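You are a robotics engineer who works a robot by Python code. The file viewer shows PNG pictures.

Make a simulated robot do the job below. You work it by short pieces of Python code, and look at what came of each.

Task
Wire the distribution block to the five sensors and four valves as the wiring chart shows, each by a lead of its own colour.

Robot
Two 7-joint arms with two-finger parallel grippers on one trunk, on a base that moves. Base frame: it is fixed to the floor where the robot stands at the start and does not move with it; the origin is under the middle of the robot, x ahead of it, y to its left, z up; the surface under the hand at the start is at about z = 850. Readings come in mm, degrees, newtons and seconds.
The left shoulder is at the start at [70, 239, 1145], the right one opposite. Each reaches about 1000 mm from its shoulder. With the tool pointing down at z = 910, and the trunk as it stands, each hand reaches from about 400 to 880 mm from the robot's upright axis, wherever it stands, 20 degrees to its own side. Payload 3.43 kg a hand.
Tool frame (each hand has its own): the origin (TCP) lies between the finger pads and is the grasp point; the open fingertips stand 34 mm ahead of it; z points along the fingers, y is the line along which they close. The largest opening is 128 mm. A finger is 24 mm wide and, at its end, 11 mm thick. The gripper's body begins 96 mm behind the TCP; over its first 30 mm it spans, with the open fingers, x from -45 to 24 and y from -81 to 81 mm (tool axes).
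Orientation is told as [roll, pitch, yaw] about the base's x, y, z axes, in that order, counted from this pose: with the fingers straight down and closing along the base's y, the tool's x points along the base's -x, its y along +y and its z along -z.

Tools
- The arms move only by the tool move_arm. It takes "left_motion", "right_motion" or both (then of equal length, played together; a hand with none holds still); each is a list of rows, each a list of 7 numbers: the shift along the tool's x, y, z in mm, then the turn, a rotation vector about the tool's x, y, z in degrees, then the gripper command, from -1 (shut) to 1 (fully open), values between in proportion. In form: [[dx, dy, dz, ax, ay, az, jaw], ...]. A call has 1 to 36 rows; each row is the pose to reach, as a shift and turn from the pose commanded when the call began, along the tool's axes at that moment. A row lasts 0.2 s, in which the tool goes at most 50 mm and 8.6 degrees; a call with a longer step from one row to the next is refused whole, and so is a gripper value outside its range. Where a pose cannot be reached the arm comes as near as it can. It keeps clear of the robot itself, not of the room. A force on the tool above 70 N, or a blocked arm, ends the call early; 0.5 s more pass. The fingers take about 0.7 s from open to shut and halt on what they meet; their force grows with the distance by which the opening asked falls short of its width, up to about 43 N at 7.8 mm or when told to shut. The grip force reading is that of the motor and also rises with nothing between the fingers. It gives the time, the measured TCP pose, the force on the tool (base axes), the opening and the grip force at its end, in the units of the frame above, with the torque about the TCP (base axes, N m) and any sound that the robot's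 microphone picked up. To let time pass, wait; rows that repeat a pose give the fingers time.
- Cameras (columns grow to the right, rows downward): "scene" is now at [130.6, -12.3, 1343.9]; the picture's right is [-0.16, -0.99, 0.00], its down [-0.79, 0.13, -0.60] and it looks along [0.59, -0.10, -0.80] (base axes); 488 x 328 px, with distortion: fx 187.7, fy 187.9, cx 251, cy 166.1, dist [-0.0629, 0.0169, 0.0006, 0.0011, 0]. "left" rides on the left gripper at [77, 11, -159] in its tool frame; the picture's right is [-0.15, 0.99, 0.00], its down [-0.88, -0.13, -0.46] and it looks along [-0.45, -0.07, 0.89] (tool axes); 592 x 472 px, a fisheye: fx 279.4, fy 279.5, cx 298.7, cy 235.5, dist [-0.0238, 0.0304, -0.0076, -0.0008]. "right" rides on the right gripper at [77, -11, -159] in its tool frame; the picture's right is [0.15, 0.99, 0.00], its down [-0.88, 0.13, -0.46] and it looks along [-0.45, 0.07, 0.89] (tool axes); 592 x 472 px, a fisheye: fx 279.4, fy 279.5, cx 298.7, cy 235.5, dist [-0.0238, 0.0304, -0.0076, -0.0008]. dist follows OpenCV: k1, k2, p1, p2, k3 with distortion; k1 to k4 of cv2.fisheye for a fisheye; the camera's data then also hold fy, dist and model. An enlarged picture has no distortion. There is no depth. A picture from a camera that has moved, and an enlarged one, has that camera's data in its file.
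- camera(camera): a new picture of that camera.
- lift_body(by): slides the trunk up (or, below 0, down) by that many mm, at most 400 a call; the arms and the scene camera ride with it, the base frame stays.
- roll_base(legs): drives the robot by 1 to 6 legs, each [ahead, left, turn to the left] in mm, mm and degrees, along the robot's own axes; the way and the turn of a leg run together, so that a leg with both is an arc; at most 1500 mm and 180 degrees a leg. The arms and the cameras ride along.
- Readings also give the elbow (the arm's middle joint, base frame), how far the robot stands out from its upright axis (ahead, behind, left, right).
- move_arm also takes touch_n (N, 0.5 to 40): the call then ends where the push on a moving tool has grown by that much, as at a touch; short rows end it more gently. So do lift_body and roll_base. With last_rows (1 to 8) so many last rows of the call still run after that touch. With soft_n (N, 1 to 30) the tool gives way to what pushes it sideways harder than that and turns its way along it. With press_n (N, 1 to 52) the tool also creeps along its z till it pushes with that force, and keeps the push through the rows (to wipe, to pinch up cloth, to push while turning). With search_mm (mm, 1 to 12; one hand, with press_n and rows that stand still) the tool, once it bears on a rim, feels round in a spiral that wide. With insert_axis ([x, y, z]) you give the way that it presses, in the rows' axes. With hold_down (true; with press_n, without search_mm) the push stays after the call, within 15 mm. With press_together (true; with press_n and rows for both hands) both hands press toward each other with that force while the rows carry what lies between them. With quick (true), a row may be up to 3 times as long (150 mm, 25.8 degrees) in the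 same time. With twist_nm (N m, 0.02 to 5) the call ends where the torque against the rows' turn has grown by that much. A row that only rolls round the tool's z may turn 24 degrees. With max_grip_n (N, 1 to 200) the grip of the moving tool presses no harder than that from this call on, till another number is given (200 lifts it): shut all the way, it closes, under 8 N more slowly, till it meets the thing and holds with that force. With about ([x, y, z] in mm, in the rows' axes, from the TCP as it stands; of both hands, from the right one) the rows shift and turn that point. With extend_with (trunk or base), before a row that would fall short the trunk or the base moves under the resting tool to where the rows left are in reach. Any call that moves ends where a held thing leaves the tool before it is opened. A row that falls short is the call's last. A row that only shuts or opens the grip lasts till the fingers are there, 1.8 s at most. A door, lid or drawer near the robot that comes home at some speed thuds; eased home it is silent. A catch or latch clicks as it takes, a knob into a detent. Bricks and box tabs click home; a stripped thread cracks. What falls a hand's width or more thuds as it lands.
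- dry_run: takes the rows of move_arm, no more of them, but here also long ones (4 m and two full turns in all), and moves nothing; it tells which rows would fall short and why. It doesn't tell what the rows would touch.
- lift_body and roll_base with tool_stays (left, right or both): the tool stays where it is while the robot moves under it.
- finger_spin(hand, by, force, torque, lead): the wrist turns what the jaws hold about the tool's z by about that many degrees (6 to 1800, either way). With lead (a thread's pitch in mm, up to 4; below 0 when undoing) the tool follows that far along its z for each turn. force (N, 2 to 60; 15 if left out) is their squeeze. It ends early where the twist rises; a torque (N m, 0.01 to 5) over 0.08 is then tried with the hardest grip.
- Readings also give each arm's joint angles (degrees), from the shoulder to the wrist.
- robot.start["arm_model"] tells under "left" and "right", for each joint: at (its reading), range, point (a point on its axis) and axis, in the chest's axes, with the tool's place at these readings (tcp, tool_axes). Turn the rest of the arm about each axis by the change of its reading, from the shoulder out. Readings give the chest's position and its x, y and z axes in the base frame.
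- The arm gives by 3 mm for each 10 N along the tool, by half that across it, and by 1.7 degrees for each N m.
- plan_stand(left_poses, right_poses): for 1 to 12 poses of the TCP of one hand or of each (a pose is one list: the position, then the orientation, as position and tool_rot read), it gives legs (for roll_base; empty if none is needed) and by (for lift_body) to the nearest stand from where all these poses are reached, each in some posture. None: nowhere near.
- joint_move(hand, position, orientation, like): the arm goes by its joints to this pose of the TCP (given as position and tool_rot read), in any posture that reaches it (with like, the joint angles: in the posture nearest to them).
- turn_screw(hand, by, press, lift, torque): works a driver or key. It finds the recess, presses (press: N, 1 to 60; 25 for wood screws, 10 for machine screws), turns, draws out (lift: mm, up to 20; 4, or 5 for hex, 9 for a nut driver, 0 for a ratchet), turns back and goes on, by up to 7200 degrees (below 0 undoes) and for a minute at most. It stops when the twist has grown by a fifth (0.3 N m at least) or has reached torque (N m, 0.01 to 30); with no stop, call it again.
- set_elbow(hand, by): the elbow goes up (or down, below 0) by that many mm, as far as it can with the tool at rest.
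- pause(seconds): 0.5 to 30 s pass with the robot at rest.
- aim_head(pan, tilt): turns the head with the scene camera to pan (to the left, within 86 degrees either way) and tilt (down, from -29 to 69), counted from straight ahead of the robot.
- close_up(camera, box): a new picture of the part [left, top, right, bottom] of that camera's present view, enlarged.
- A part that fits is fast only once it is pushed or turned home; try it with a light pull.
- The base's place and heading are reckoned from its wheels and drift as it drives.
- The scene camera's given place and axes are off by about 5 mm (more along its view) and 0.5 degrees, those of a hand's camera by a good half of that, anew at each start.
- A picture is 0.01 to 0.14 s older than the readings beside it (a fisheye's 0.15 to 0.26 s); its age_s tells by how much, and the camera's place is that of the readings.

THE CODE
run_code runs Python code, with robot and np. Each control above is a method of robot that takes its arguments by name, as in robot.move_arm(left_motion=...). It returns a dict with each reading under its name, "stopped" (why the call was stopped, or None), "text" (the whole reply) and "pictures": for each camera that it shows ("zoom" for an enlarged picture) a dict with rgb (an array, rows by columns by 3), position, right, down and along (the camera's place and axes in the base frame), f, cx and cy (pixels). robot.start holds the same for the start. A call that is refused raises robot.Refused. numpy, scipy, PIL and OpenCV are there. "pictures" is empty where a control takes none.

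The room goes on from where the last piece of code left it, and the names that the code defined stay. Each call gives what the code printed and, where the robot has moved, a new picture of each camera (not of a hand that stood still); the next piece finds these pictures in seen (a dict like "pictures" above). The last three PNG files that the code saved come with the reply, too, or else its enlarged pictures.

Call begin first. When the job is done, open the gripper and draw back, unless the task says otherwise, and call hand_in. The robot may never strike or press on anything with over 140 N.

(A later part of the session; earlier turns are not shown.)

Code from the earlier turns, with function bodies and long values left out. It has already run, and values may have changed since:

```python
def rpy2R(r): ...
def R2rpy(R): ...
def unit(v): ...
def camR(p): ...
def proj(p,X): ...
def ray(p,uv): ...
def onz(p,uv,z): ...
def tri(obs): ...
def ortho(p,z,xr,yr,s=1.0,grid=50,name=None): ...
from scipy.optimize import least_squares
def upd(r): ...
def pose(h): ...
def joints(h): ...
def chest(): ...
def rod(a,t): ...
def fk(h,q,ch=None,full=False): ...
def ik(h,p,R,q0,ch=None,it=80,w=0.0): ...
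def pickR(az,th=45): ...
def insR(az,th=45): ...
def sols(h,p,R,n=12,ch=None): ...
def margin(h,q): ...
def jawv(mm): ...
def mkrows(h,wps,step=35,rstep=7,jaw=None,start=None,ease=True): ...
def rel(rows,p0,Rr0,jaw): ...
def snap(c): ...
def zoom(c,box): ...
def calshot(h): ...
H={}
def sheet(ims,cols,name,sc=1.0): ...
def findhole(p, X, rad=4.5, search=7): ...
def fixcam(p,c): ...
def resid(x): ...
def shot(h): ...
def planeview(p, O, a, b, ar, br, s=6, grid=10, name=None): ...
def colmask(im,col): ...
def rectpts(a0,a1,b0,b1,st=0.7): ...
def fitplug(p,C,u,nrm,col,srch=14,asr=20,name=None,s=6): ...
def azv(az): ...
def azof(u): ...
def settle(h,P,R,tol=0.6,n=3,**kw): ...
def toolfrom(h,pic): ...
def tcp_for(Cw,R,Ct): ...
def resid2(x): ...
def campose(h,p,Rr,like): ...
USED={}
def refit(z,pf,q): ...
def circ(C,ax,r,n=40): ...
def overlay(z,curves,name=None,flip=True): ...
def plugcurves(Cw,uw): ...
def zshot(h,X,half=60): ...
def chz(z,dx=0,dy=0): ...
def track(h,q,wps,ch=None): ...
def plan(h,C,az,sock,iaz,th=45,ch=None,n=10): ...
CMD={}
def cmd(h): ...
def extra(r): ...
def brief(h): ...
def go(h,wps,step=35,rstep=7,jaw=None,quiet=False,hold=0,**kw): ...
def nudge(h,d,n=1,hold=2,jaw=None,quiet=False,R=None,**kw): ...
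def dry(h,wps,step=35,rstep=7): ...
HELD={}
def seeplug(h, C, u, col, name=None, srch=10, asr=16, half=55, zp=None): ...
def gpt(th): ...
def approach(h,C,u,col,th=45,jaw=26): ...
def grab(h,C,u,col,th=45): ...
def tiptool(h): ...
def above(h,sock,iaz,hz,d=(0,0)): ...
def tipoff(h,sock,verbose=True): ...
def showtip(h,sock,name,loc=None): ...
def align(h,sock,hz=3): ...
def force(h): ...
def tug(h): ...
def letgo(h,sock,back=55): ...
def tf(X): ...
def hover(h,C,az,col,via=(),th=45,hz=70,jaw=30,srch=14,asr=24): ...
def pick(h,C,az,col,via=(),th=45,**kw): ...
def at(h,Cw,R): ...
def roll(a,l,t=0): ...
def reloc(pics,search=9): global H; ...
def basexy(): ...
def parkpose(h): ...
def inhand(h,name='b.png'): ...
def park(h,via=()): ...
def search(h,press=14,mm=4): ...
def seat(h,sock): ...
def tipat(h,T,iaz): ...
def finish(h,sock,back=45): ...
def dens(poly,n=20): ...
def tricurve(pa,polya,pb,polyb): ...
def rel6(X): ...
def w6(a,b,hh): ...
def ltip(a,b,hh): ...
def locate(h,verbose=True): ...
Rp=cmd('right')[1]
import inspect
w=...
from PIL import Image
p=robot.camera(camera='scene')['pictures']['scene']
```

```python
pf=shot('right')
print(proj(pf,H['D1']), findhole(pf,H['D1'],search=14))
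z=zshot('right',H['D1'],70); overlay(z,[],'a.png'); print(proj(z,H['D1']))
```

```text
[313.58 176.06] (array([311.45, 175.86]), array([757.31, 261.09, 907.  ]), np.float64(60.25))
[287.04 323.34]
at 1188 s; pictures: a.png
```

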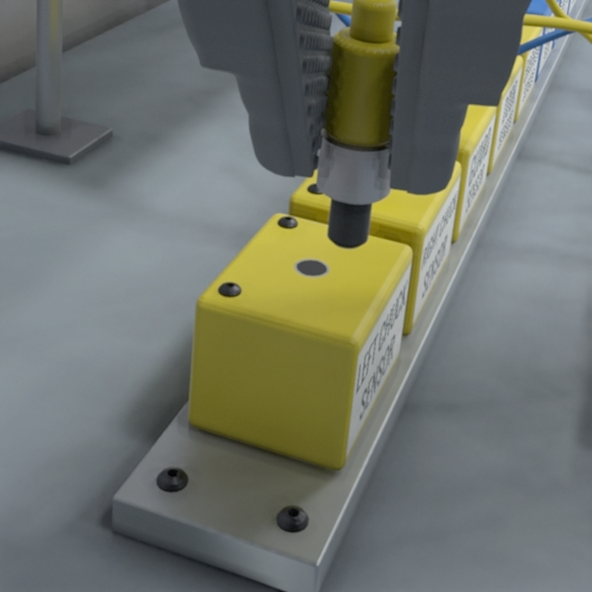

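```python
reloc([shot('right')],search=10)
w=[above('right','D1',-85,45,d=(0,12)),above('right','D1',-85,28)]
if dry('right',w):
    r=go('right',w,step=10,rstep=4,touch_n=3,hold=1)
    loc=tipoff('right','D1'); print(loc[0]); showtip('right','D1','a.png',loc)
```

```text
reloc 1 [-2.51 -0.48  0.  ] res 0.0
dry: every row is in reach
right p [752.7 284.4 987.5] rpy [ -0.3 -45.1 -85. ] F [-0.2  0.2  0.1] w 12.9 g 42.8 q [  93.   -2. -123.   48.  -98.   99.  -47.] chz 1262.7 
  holes ['D1'] shift [-0.95 -1.78  2.96] rot [-0.04 -0.03 -0.01] res 0.02
[-2.6  -4.   32.39]
at 1193 s; pictures: scene, right, a.png
```

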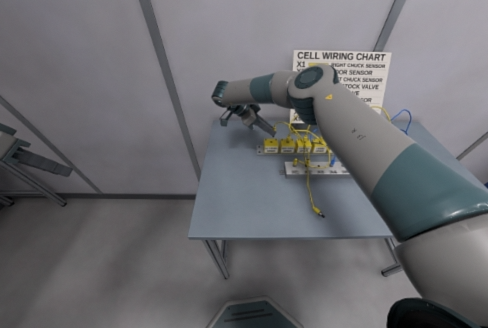

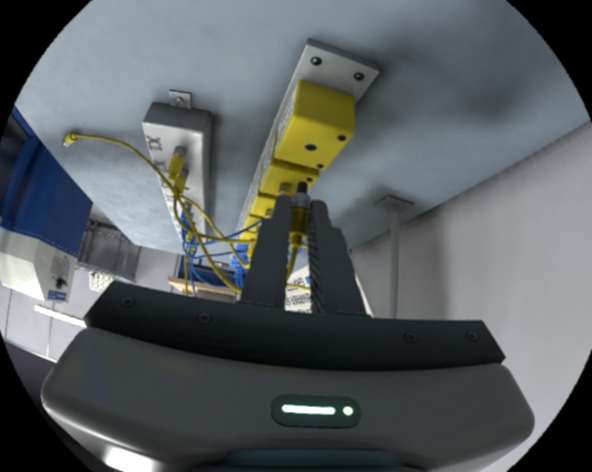

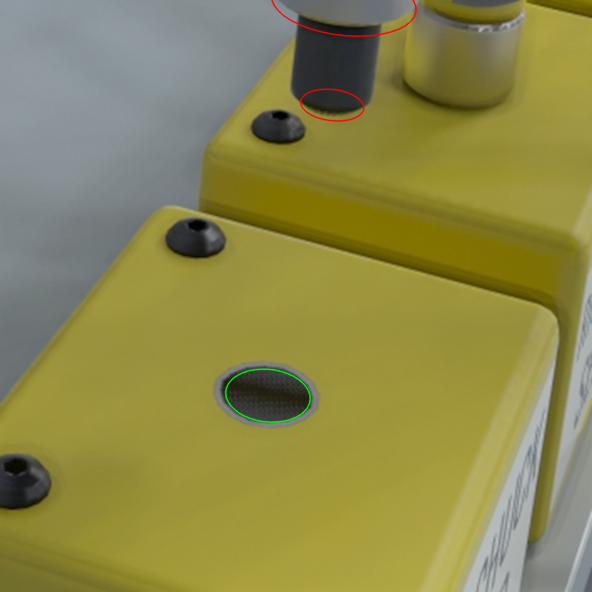

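```python
views=[(pf,findhole(pf,H['D1'],search=10))]
p2=shot('right'); f2=findhole(p2,H['D1'],search=10); views.append((p2,f2)); print(f2)
H['D1'][:2]=f2[1][:2]
r=go('right',[above('right','D1',-85,14)],step=5,touch_n=3,hold=1)
p3=shot('right'); f3=findhole(p3,H['D1'],search=8); print(f3)
if f3 is not None:
    views.append((p3,f3))
o=least_squares(lambda X:np.concatenate([proj(p,X)-f[0] for p,f in views]),H['D1']); print(o.x,o.fun)
loc=tipoff('right','D1'); print(loc[0]); showtip('right','D1','a.png',loc)
```

```text
(array([310.36, 147.1 ]), array([757.69, 267.25, 907.  ]), np.float64(60.25))
right p [754.8 289.5 973.1] rpy [ -0.3 -45.1 -85. ] F [ 0.2 -0.4 -0.4] w 12.9 g 43.5 q [  92.   -4. -123.   45.  -98.   98.  -47.] chz 1262.7 
(array([306.2 , 163.43]), array([756.89, 264.99, 907.  ]), np.float64(67.0))
[754.04 286.69 921.38] [ 0.98 -0.42 -0.91 -0.15  0.26  0.43]
  holes ['D1'] shift [ 0.9   0.67 -0.88] rot [0.02 0.02 0.  ] res 0.01
[-0.75 -4.1  15.52]
at 1195 s; pictures: scene, right, a.png
```

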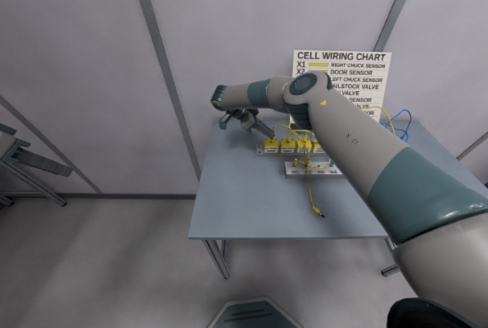

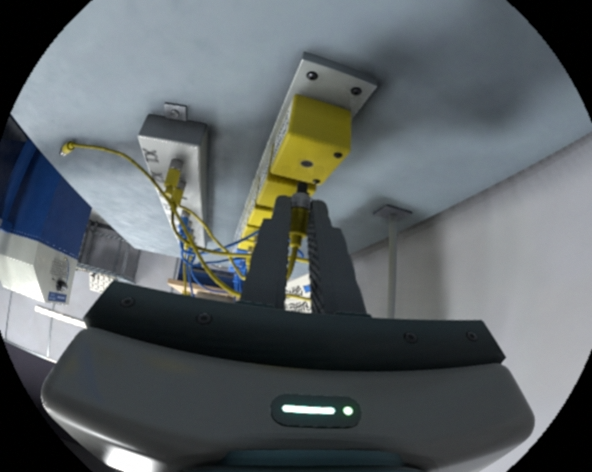

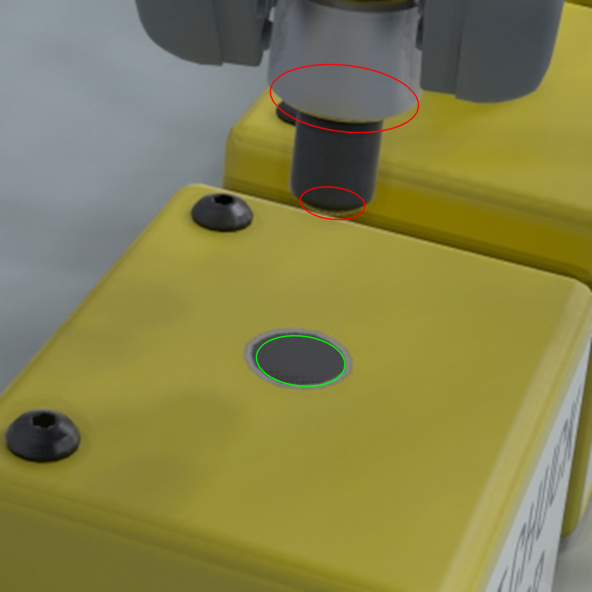

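```python
H['D1'][:2]=f3[1][:2]
align('right','D1',hz=7)
pp=shot('right'); ff=findhole(pp,H['D1'],search=6); print(ff)
```

```text
holes ['D1'] shift [-0.02 -0.01  0.01] rot [-0. -0. -0.] res 0.0
  off [-0.94 -2.57 16.49]
  holes [] shift [0. 0. 0.] rot [0. 0. 0.] res None
  off [-0.58 -0.52  5.28]
  holes [] shift [0. 0. 0.] rot [0. 0. 0.] res None
  off [0.85 2.12 6.44]
(array([303.82, 172.32]), array([757.6 , 266.63, 907.  ]), np.float64(64.5))
at 1198 s; pictures: scene, right, a.png
```

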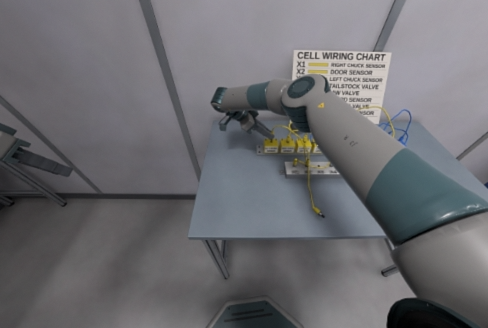

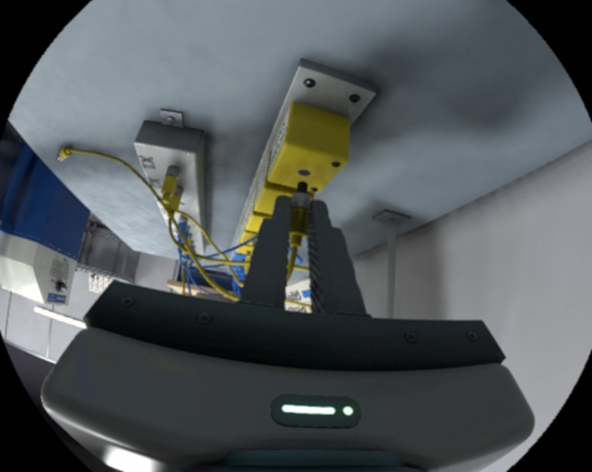

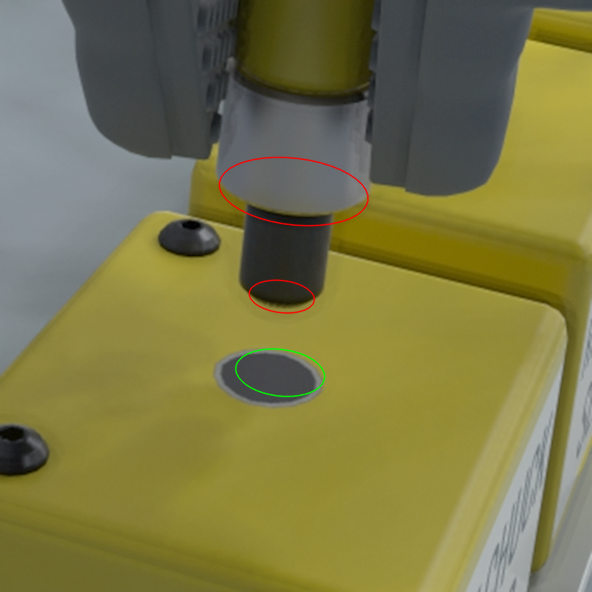

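```python
def picoff(h,sock):
    pp=shot(h); ff=findhole(pp,H[sock],search=6)
    pt,Rt=toolfrom(h,pp); tip=pt+Rt@tiptool(h)
    pc,Rc=cmd(h); tipc=pc+Rc@tiptool(h)
    ray=unit(ff[1]-pp['position'])
    zs=[tip[2]-H[sock][2],tipc[2]-H[sock][2]]
    out=[]
    for hz in zs:
        t=(tip[2]-hz-pp['position'][2])/ray[2]; Q=pp['position']+t*ray
        out.append(tip-Q)
    return out,tipc
o,tc=picoff('right','D1'); print(o,tc)
```

```text
[array([ 0.12, -2.5 ,  7.79]), array([ 0.35, -4.16,  6.79])] [758.36 268.23 913.79]
at 1198 s; pictures: none, as the robot has not moved
```

```python
r=nudge('right',[0,2.5,-4.5],n=3,hold=1,touch_n=3)
loc=tipoff('right','D1'); print(loc[0]); showtip('right','D1','a.png',loc)
```

```text
right p [755.9 293.  961.6] rpy [ -0.3 -45.1 -85. ] F [ 0.3  0.2 -0.3] w 12.9 g 42.6 q [  90.   -5. -123.   44.  -99.   98.  -47.] chz 1262.7 
  holes [] shift [0. 0. 0.] rot [0. 0. 0.] res None
[-0.36  1.62  4.27]
at 1199 s; pictures: scene, right, a.png
```

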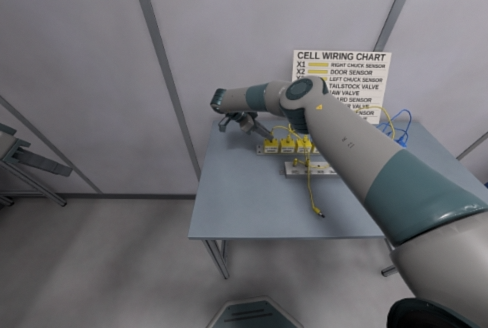

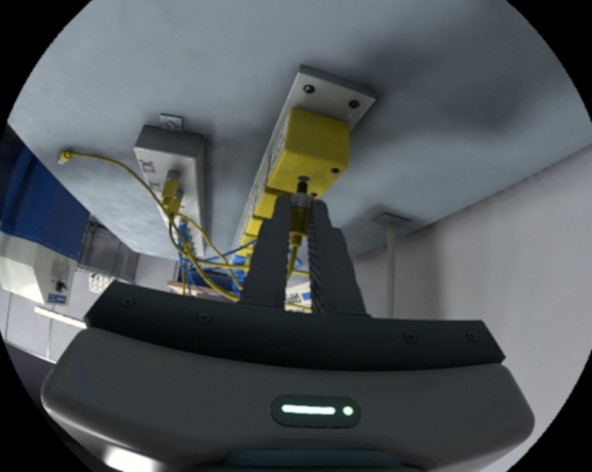

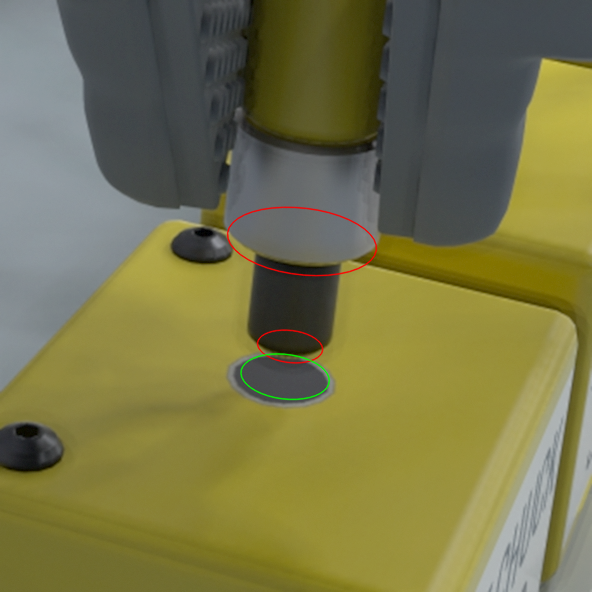

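```python
r=nudge('right',[0.5,1.0,0],n=1,hold=1,quiet=True)
ok=finish('right','D1'); print(ok); brief('right')
```

```text
>> stopped in row 8 (right hand): the force on the tool changed by as much as was asked; the commanded pose now lies on the row's line, as far along as the tool got
    0 956.3 [-0.7  0.   4.8] 
    1 957.2 [-1.1  0.   7.8] 
    2 957.1 [-1.   0.3 11.8] 
    depth [ 1.09  2.02 -0.83]
    on the rim
  >> the right tool went since the first touch: [-1.7, -3.4, -11.3] | heard: snap | stopped in row 3 (right hand): it sank and bears again, or is held from two sides; the commanded pose is now the measured one
right p [754.1 290.9 944.7] rpy [  1.6 -45.  -85.1] F [ 0.8 -0.7  2.5] w 12.9 g 43.2 q [  89.   -4. -124.   46. -100.   96.  -45.] chz 1261.7 STOP
  tip [  0.35  -0.12 -13.18] snapped True
  pull [-1.7 -0.3 -6.6] rise 0.2
right p [750.9 323.6 975.3] rpy [  2.1 -45.1 -85.6] F [-0.3 -0.8 -0.1] w 25.3 g 0.1 q [  91.   -7. -122.   45.  -99.   99.  -45.] chz 1261.9 
True
right p [750.9 323.6 975.3] rpy [  2.1 -45.1 -85.6] F [-0.3 -0.8 -0.1] w 25.3 g 0.1 q [  91.   -7. -122.   45.  -99.   99.  -45.] chz 1261.9
at 1217 s; pictures: scene, right, a.png
```

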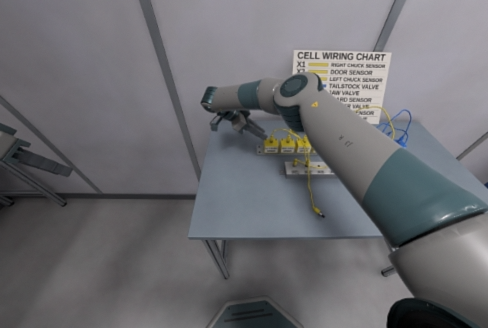

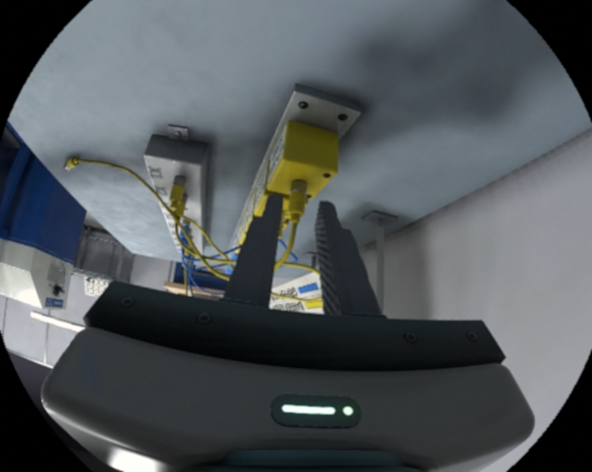

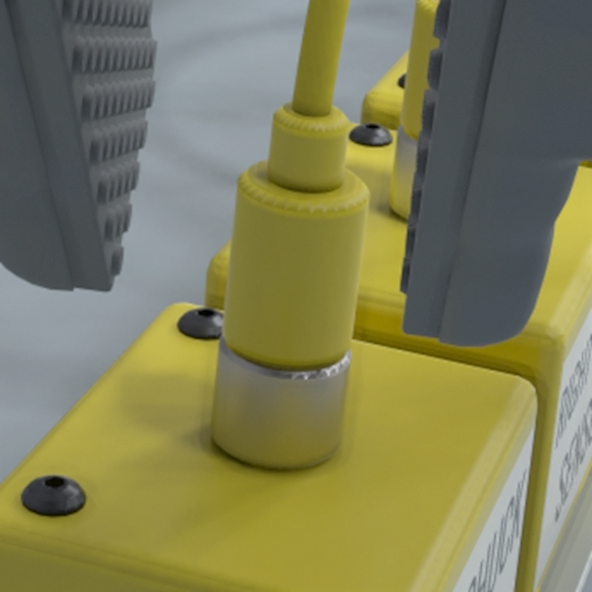

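```python
nudge('right',[-10,70,50],n=5,touch_n=4)
w=[(np.array([620,360,1130.]),insR(-50,75))]
if dry('right',w): go('right',w,step=25)
z=zshot('right',np.array([440,190,860.]),90); overlay(z,[],'a.png')
zs=zshot('scene',np.array([560,170,880.]),220); overlay(zs,[],'b.png',flip=False)
```

```text
right p [ 739.7  392.6 1027. ] rpy [  2.1 -45.1 -85.6] F [0.2 0.1 0.1] w 25.3 g 0.1 q [  94.  -14. -120.   37.  -97.  104.  -48.] chz 1261.9 
dry: every row is in reach
right p [ 620.9  359.5 1127.5] rpy [ -0.1 -15.1 -50. ] F [-0.1  0.4 -0.4] w 25.3 g 0.0 q [ 109.   19. -101.   96.  -86.   92.  -55.] chz 1261.9 
Traceback (most recent call last):
  File "code130", line 6, in <module>
    zs=zshot('scene',np.array([560,170,880.]),220); overlay(zs,[],'b.png',flip=False)
  File "code22", line 4, in zshot
    z=dict(_zshot(h,X,half)); k=z['f']/(279.4 if h!='scene' else 187.7)
           ~~~~~~^^^^^^^^^^
  File "code10", line 11, in zshot
    z=zoom(h,[u-half,v-half,u+half,v+half])
  File "code5", line 41, in zoom
    def zoom(c,box): return robot.close_up(camera=c,box=[int(round(b)) for b in box])['pictures']['zoom']
                            ~~~~~~~~~~~~~~^^^^^^^^^^^^^^^^^^^^^^^^^^^^^^^^^^^^^^^^^^^
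Refused: -112 is not a number from 0 to 328
at 1225 s; pictures: scene, right, a.png
```

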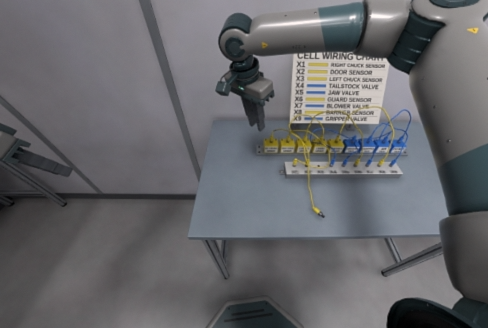

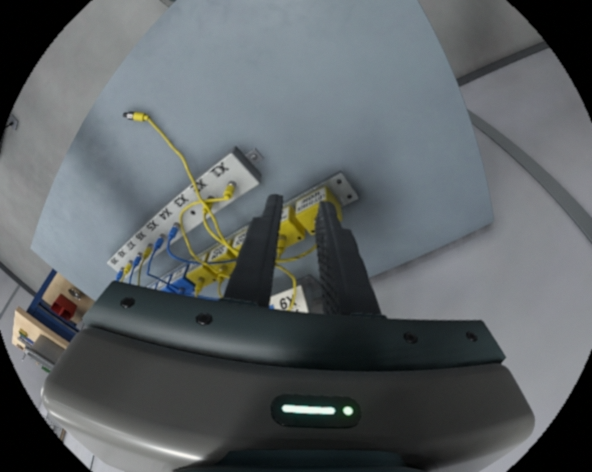

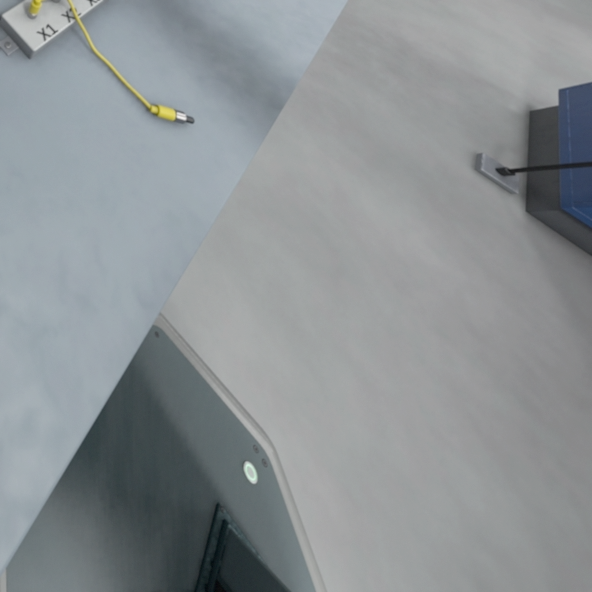

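```python
def onplane(p,uv,zz):
    o=least_squares(lambda x:proj(p,np.array([x[0],x[1],zz]))-np.array(uv),[500,150]); return np.r_[o.x,zz]
pr=shot('right')
C0=onplane(pr,(137,117),860); T0=onplane(pr,(124,117),860); print(C0,T0)
z=zshot('right',C0,30)
C1,u1,q=fitplug(z,C0,unit(T0-C0),np.array([0,0,1.]),'y',srch=14,asr=32,name='a.png'); print(C1,azof(u1),q)
z=zshot('right',H['X3']+[20,60,40],70); overlay(z,[],'b.png')
zs=zoom('scene',[255,100,385,225]); Image.fromarray(zs['rgb']).resize((1000,960),Image.LANCZOS).save('c.png')
```

```text
[424.75 156.97 860.  ] [403.17 139.56 860.  ]
[426.18 159.5  860.  ] -147.9287623656266 0.8543228507041931
at 1225 s; pictures: a.png, b.png, c.png
```

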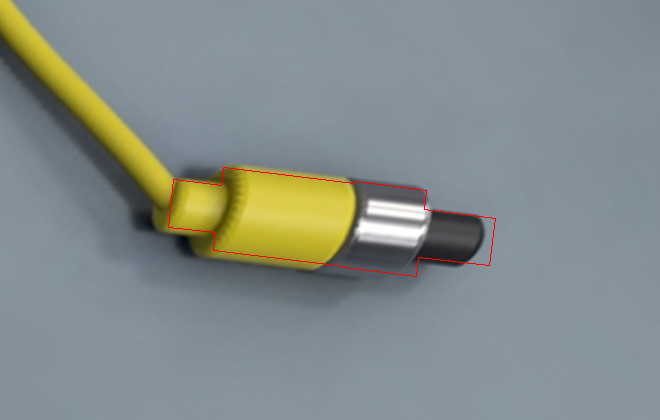

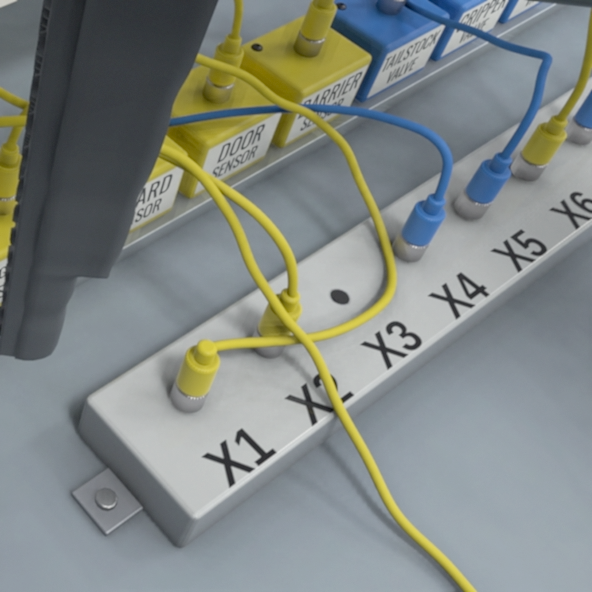

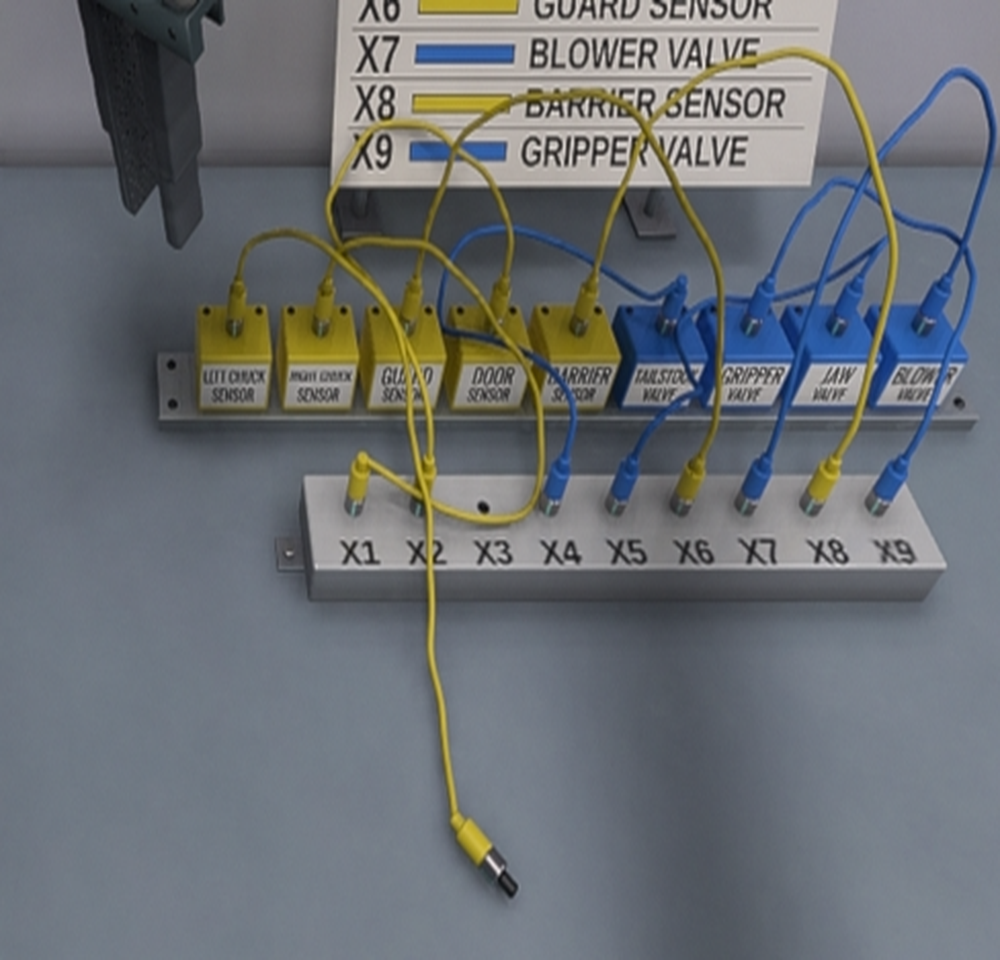

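```python
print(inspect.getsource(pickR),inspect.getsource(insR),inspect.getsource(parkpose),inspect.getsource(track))
r=park('right',[((480,300,1150),insR(-30,85)),((430,120,1140),insR(-5,80))])
if r and not r['stopped']:
    roll(0,-290)
    brief('left'); brief('right')
    zs=zoom('scene',[150,80,330,240]); Image.fromarray(zs['rgb']).resize((1000,890),Image.LANCZOS).save('c.png')
```

```text
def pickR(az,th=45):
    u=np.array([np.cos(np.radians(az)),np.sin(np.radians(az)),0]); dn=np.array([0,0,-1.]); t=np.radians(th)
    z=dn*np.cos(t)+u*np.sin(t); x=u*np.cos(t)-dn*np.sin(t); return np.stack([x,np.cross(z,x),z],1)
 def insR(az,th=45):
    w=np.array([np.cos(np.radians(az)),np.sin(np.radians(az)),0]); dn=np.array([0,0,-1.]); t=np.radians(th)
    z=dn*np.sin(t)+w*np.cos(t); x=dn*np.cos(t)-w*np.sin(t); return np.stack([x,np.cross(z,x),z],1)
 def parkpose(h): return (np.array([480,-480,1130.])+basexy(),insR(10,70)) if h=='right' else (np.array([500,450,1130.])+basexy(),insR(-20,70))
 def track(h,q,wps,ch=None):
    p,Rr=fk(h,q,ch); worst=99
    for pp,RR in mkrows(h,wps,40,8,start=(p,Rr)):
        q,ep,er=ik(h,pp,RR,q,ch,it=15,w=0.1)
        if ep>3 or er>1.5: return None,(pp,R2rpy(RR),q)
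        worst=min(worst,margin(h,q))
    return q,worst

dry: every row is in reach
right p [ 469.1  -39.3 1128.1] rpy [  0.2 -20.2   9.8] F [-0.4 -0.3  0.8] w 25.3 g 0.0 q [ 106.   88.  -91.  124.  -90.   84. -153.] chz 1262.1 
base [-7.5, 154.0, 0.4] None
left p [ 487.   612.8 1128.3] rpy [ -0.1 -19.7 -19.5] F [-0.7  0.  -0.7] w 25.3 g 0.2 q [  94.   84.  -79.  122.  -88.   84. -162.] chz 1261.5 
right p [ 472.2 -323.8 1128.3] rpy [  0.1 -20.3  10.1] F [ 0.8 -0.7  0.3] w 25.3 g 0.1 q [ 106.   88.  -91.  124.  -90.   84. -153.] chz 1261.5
at 1231 s; pictures: scene, right, left, c.png
```

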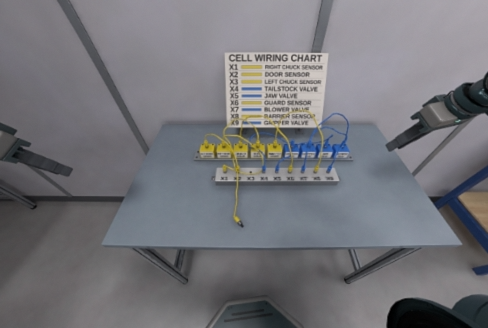

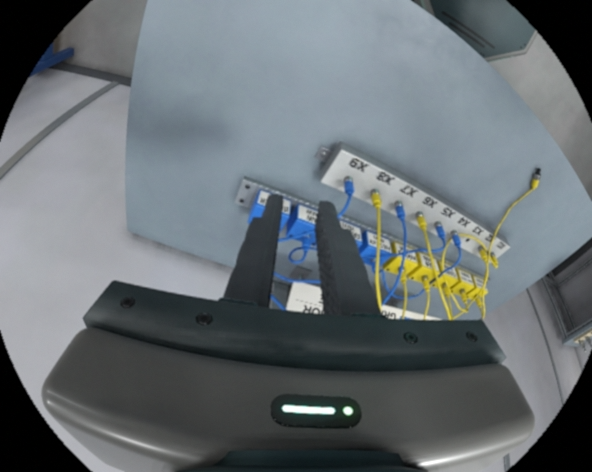

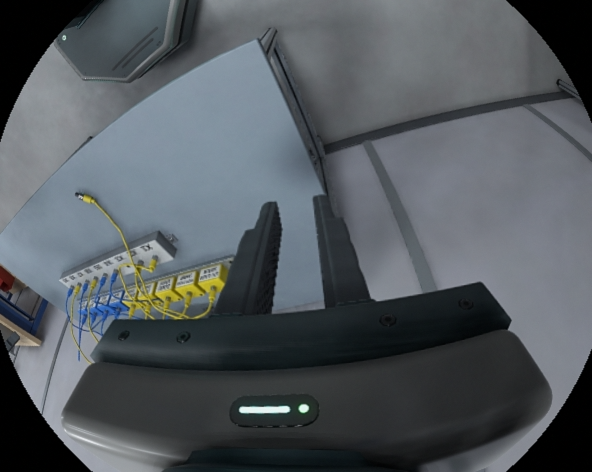

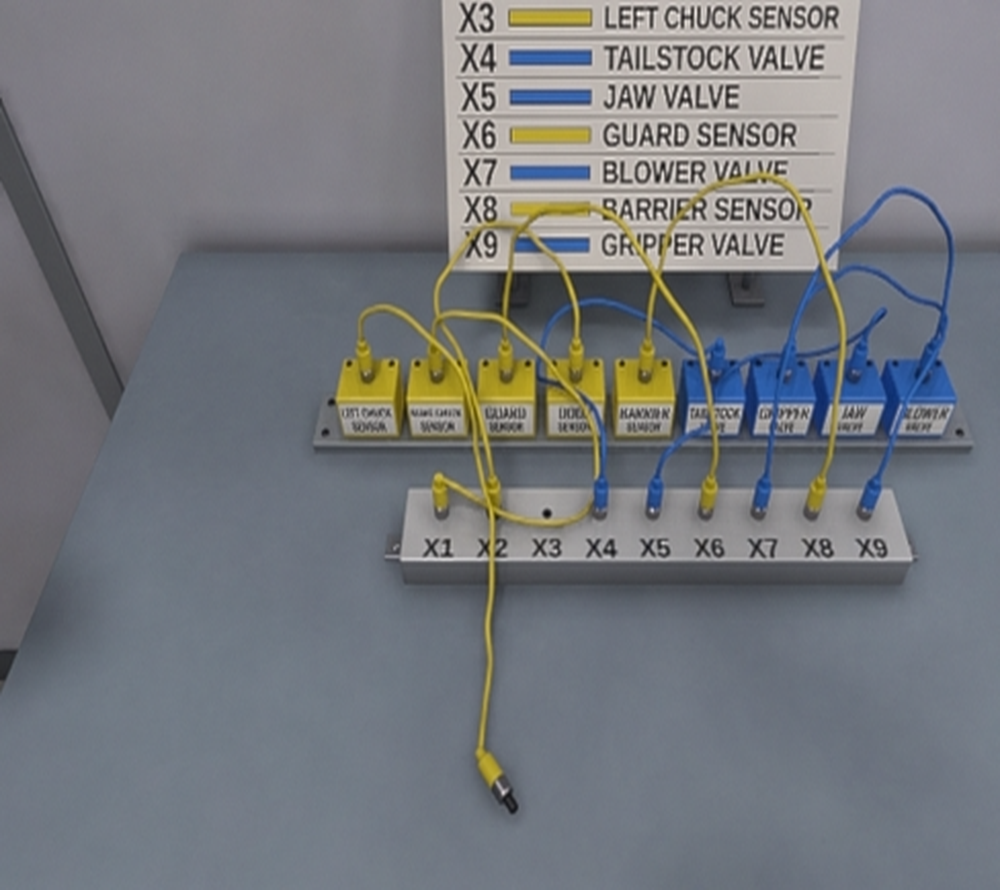

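```python
pl=shot('left'); C0=onplane(pl,(88,198),860); print(C0)
z=zshot('left',C0,25)
C1,u1,q=fitplug(z,C0,azv(-148),np.array([0,0,1.]),'y',srch=14,asr=24); print(C1,azof(u1),q)
az=azof(u1)
a=hover('left',C1,az,'y',via=[((450,420,1100),rpy2R((0,0,10))),((430,260,1060),pickR(az-10,25))],srch=17)
print(a)
```

```text
[428.09 164.54 860.  ]
[428.09 157.84 860.  ] -150.40029787561625 0.6973188519477844
dry: every row is in reach
left p [442.8 167.2 956.4] rpy [-0.1 44.9 29.6] F [-0.2 -0.3 -0.3] w 30.0 g 0.1 q [ 73.  26. -87.  97. -61.  81. -85.] chz 1263.2 
  plug [427.02 160.13 860.06] -148.0 0.98
(array([427.02, 160.13, 860.06]), array([-0.85, -0.53,  0.  ]))
at 1236 s; pictures: scene, left, a.png
```

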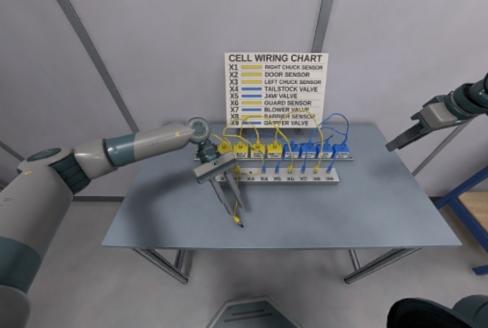

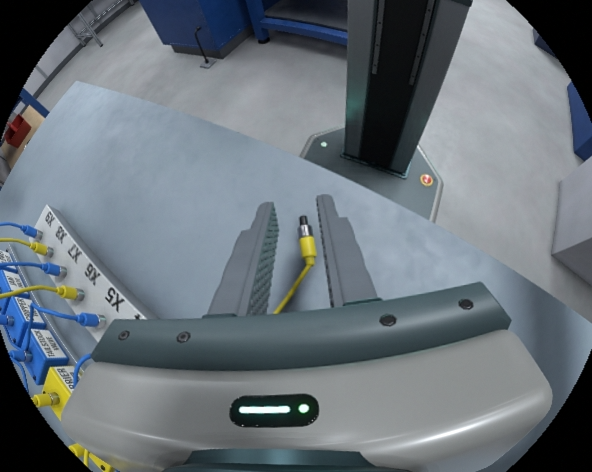

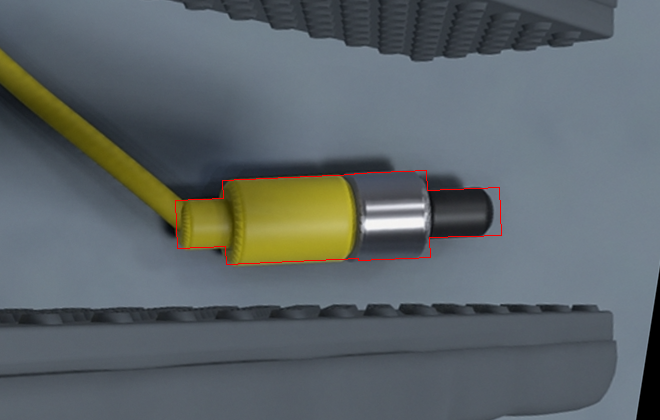

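```python
a2=approach('left',*a,'y',45)
if a2 and grab('left',*a2,'y',45):
    nudge('left',[0,0,25],n=3); inhand('left'); print(HELD['left'])
```

```text
plug [428.13 161.53 860.04] -147.8 0.98
  plug [426.16 160.13 860.11] -147.9 0.97
  >> stopped in row 10 (left hand): the force on the tool changed by as much as was asked; the commanded pose now lies on the row's line, as far along as the tool got
  touch z 882.3 expected 885.0 F [-0.2, 0.3, -0.4]
left p [441.2 169.1 882.5] rpy [ 0.1 44.8 32.1] F [-1.2  0.1  0. ] w 13.3 g 43.0 q [ 68.  26. -90.  93. -66.  77. -88.] chz 1261.8 
left p [443.  170.2 907.8] rpy [ 0.1 44.8 32.1] F [ 0.1  0.7 -0.4] w 13.3 g 43.7 q [ 69.  27. -88.  95. -64.  78. -86.] chz 1261.7 
  in hand [-4.68  0.47 30.71] [0.71 0.01 0.71] 0.89
{'col': 'y', 'th': 45, 'C': array([-4.68,  1.17, 30.71]), 'u': array([0.71, 0.  , 0.71]), 'n': array([ 0.71,  0.  , -0.71])}
at 1244 s; pictures: scene, left, a.png, b.png
```

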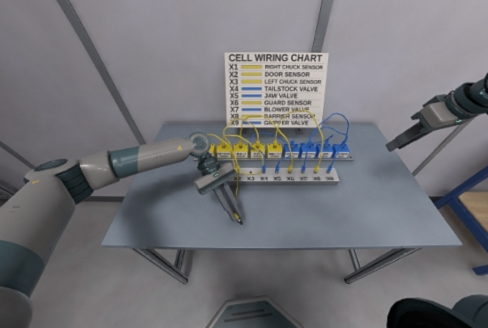

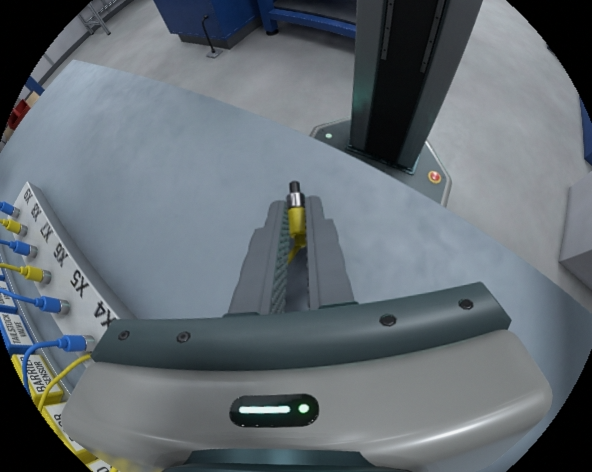

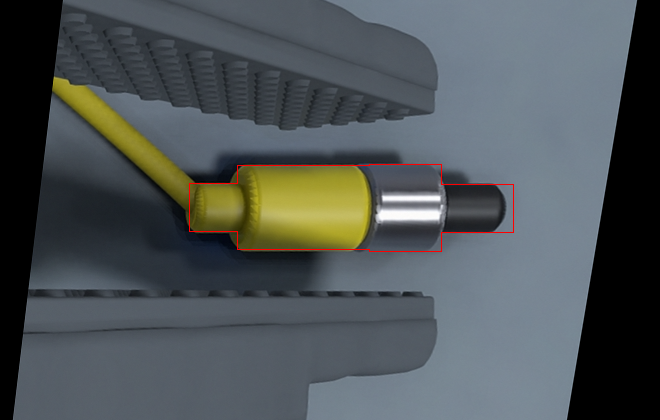

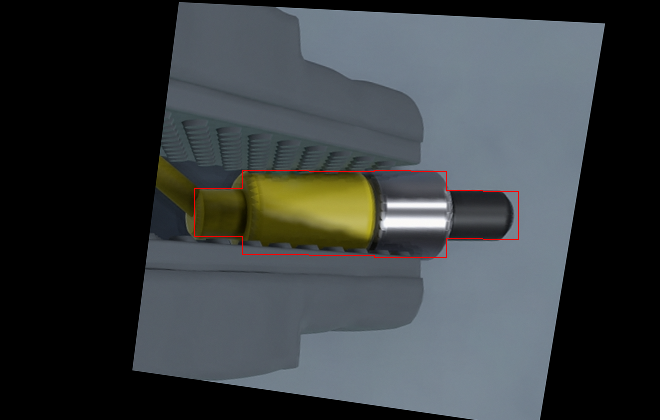

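```python
w=[at('left',(445,155,940),pickR(-150,35)),at('left',(480,135,985),rpy2R((0,0,20))),at('left',(560,100,990),insR(-5))]
if dry('left',w):
    r=go('left',w,step=14,rstep=4)
    reloc([shot('left')],search=12)
    z=zshot('left',H['X3']+[0,0,20],60); overlay(z,[],'a.png')
    zs=zoom('scene',[180,90,300,210]); Image.fromarray(zs['rgb']).resize((900,900),Image.LANCZOS).save('c.png')
    print(H['X3'])
```

```text
dry: every row is in reach
left p [ 536.2  103.  1009.3] rpy [ -0.1 -44.8  -4.7] F [ 0.3  0.  -1. ] w 13.3 g 42.9 q [  98.    6. -112.  125. -136.   90.  -58.] chz 1262.0 
reloc 1 [1.98 4.7  0.  ] res 0.0
[615.19  89.75 881.  ]
at 1251 s; pictures: scene, left, a.png, c.png
```

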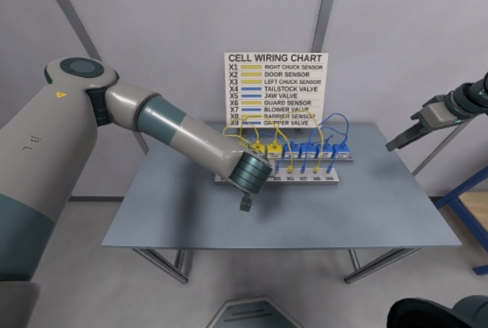

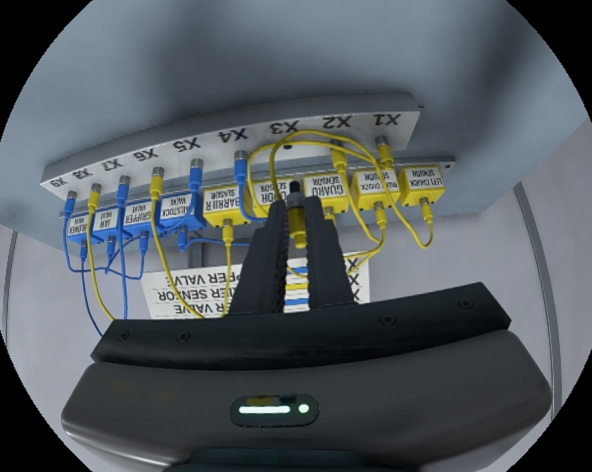

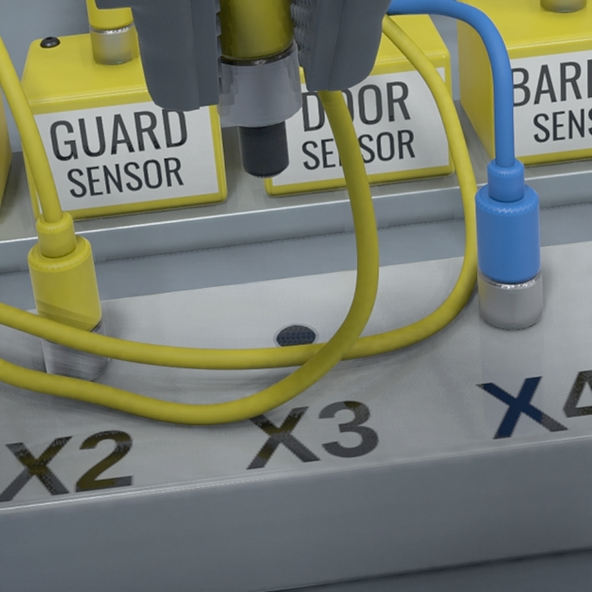

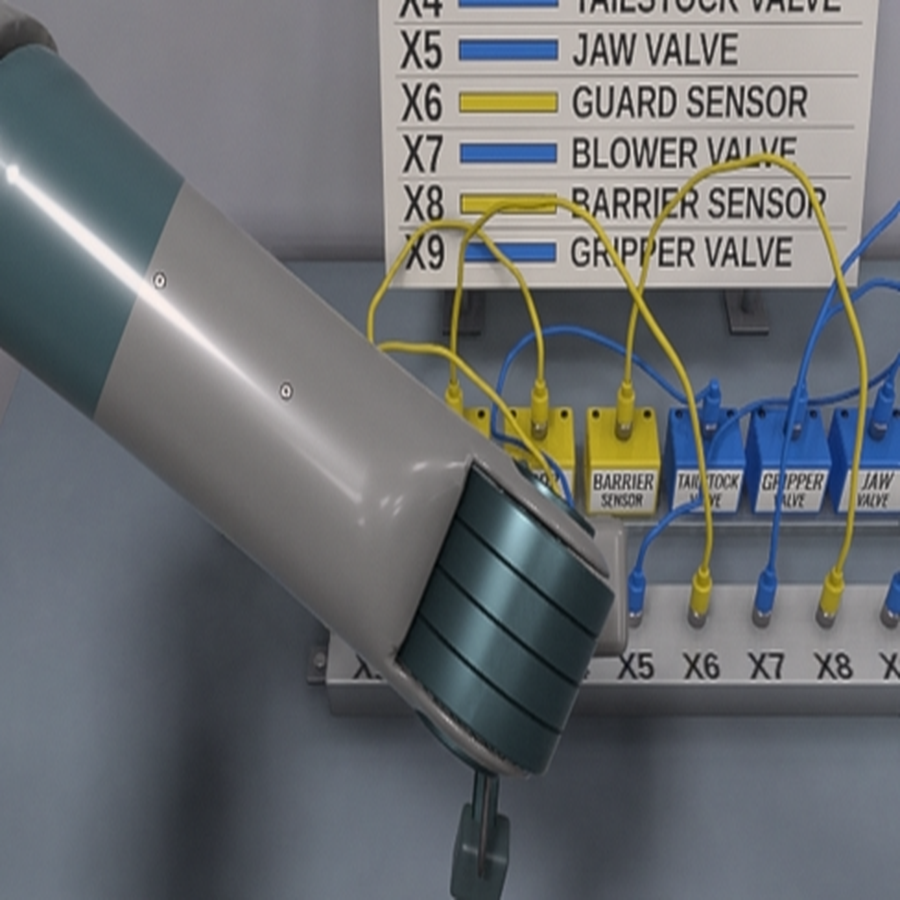

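```python
w=[above('left','X3',-7,75)]
if dry('left',w):
    r=go('left',w,step=8,rstep=4,touch_n=3,hold=2)
    z=zshot('left',H['X3']+[0,0,35],70); overlay(z,[],'a.png')
    z=zshot('right',H['X3']+[0,0,50],50); overlay(z,[],'b.png')
    print(findhole(shot('left'),H['X3'],search=8))
```

```text
dry: every row is in reach
left p [ 591.5   94.2 1008.1] rpy [ -0.3 -44.8  -6.4] F [ 0.  -0.2  0.4] w 13.3 g 43.1 q [  98.    7. -112.  116. -137.   81.  -66.] chz 1262.0 
(array([286.82, 113.22]), array([617.03,  91.58, 881.  ]), np.float64(38.5625))
at 1253 s; pictures: scene, left, a.png, b.png
```

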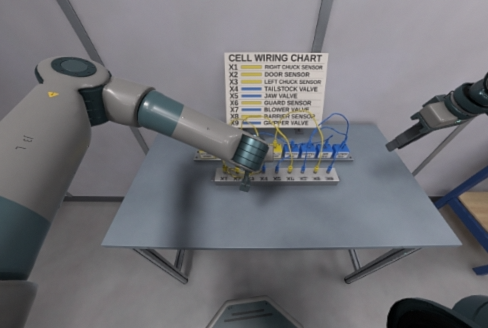

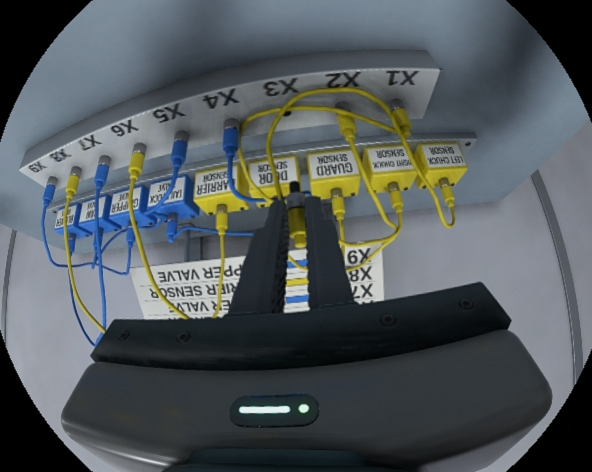

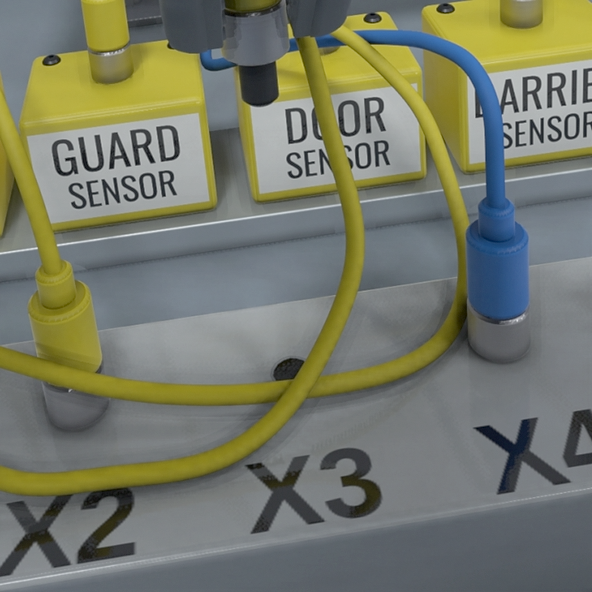

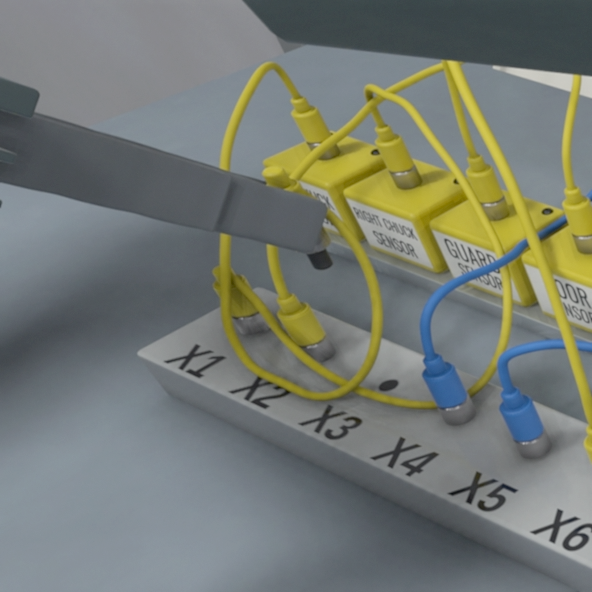

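```python
def circ(X,r): 
    t=np.linspace(0,2*np.pi,40); return X+np.stack([r*np.cos(t),r*np.sin(t),0*t],1)
z=zshot('left',H['X3'],18)
overlay(z,[(circ(H['X3'],4.5),(0,255,0))],'c.png')
r=go('left',[above('left','X3',-7,42)],step=5,touch_n=3,hold=2)
z=zshot('left',H['X3']+[0,0,20],50); overlay(z,[(circ(H['X3'],4.5),(0,255,0))],'a.png')
z=zshot('right',H['X3']+[0,0,30],35); overlay(z,[],'b.png')
```

```text
left p [590.4  93.3 975.9] rpy [ -0.3 -44.8  -6.4] F [ 0.4 -0.1  0.6] w 13.3 g 42.9 q [  95.    7. -115.  115. -141.   81.  -65.] chz 1262.0
at 1255 s; pictures: scene, left, c.png, a.png, b.png
```

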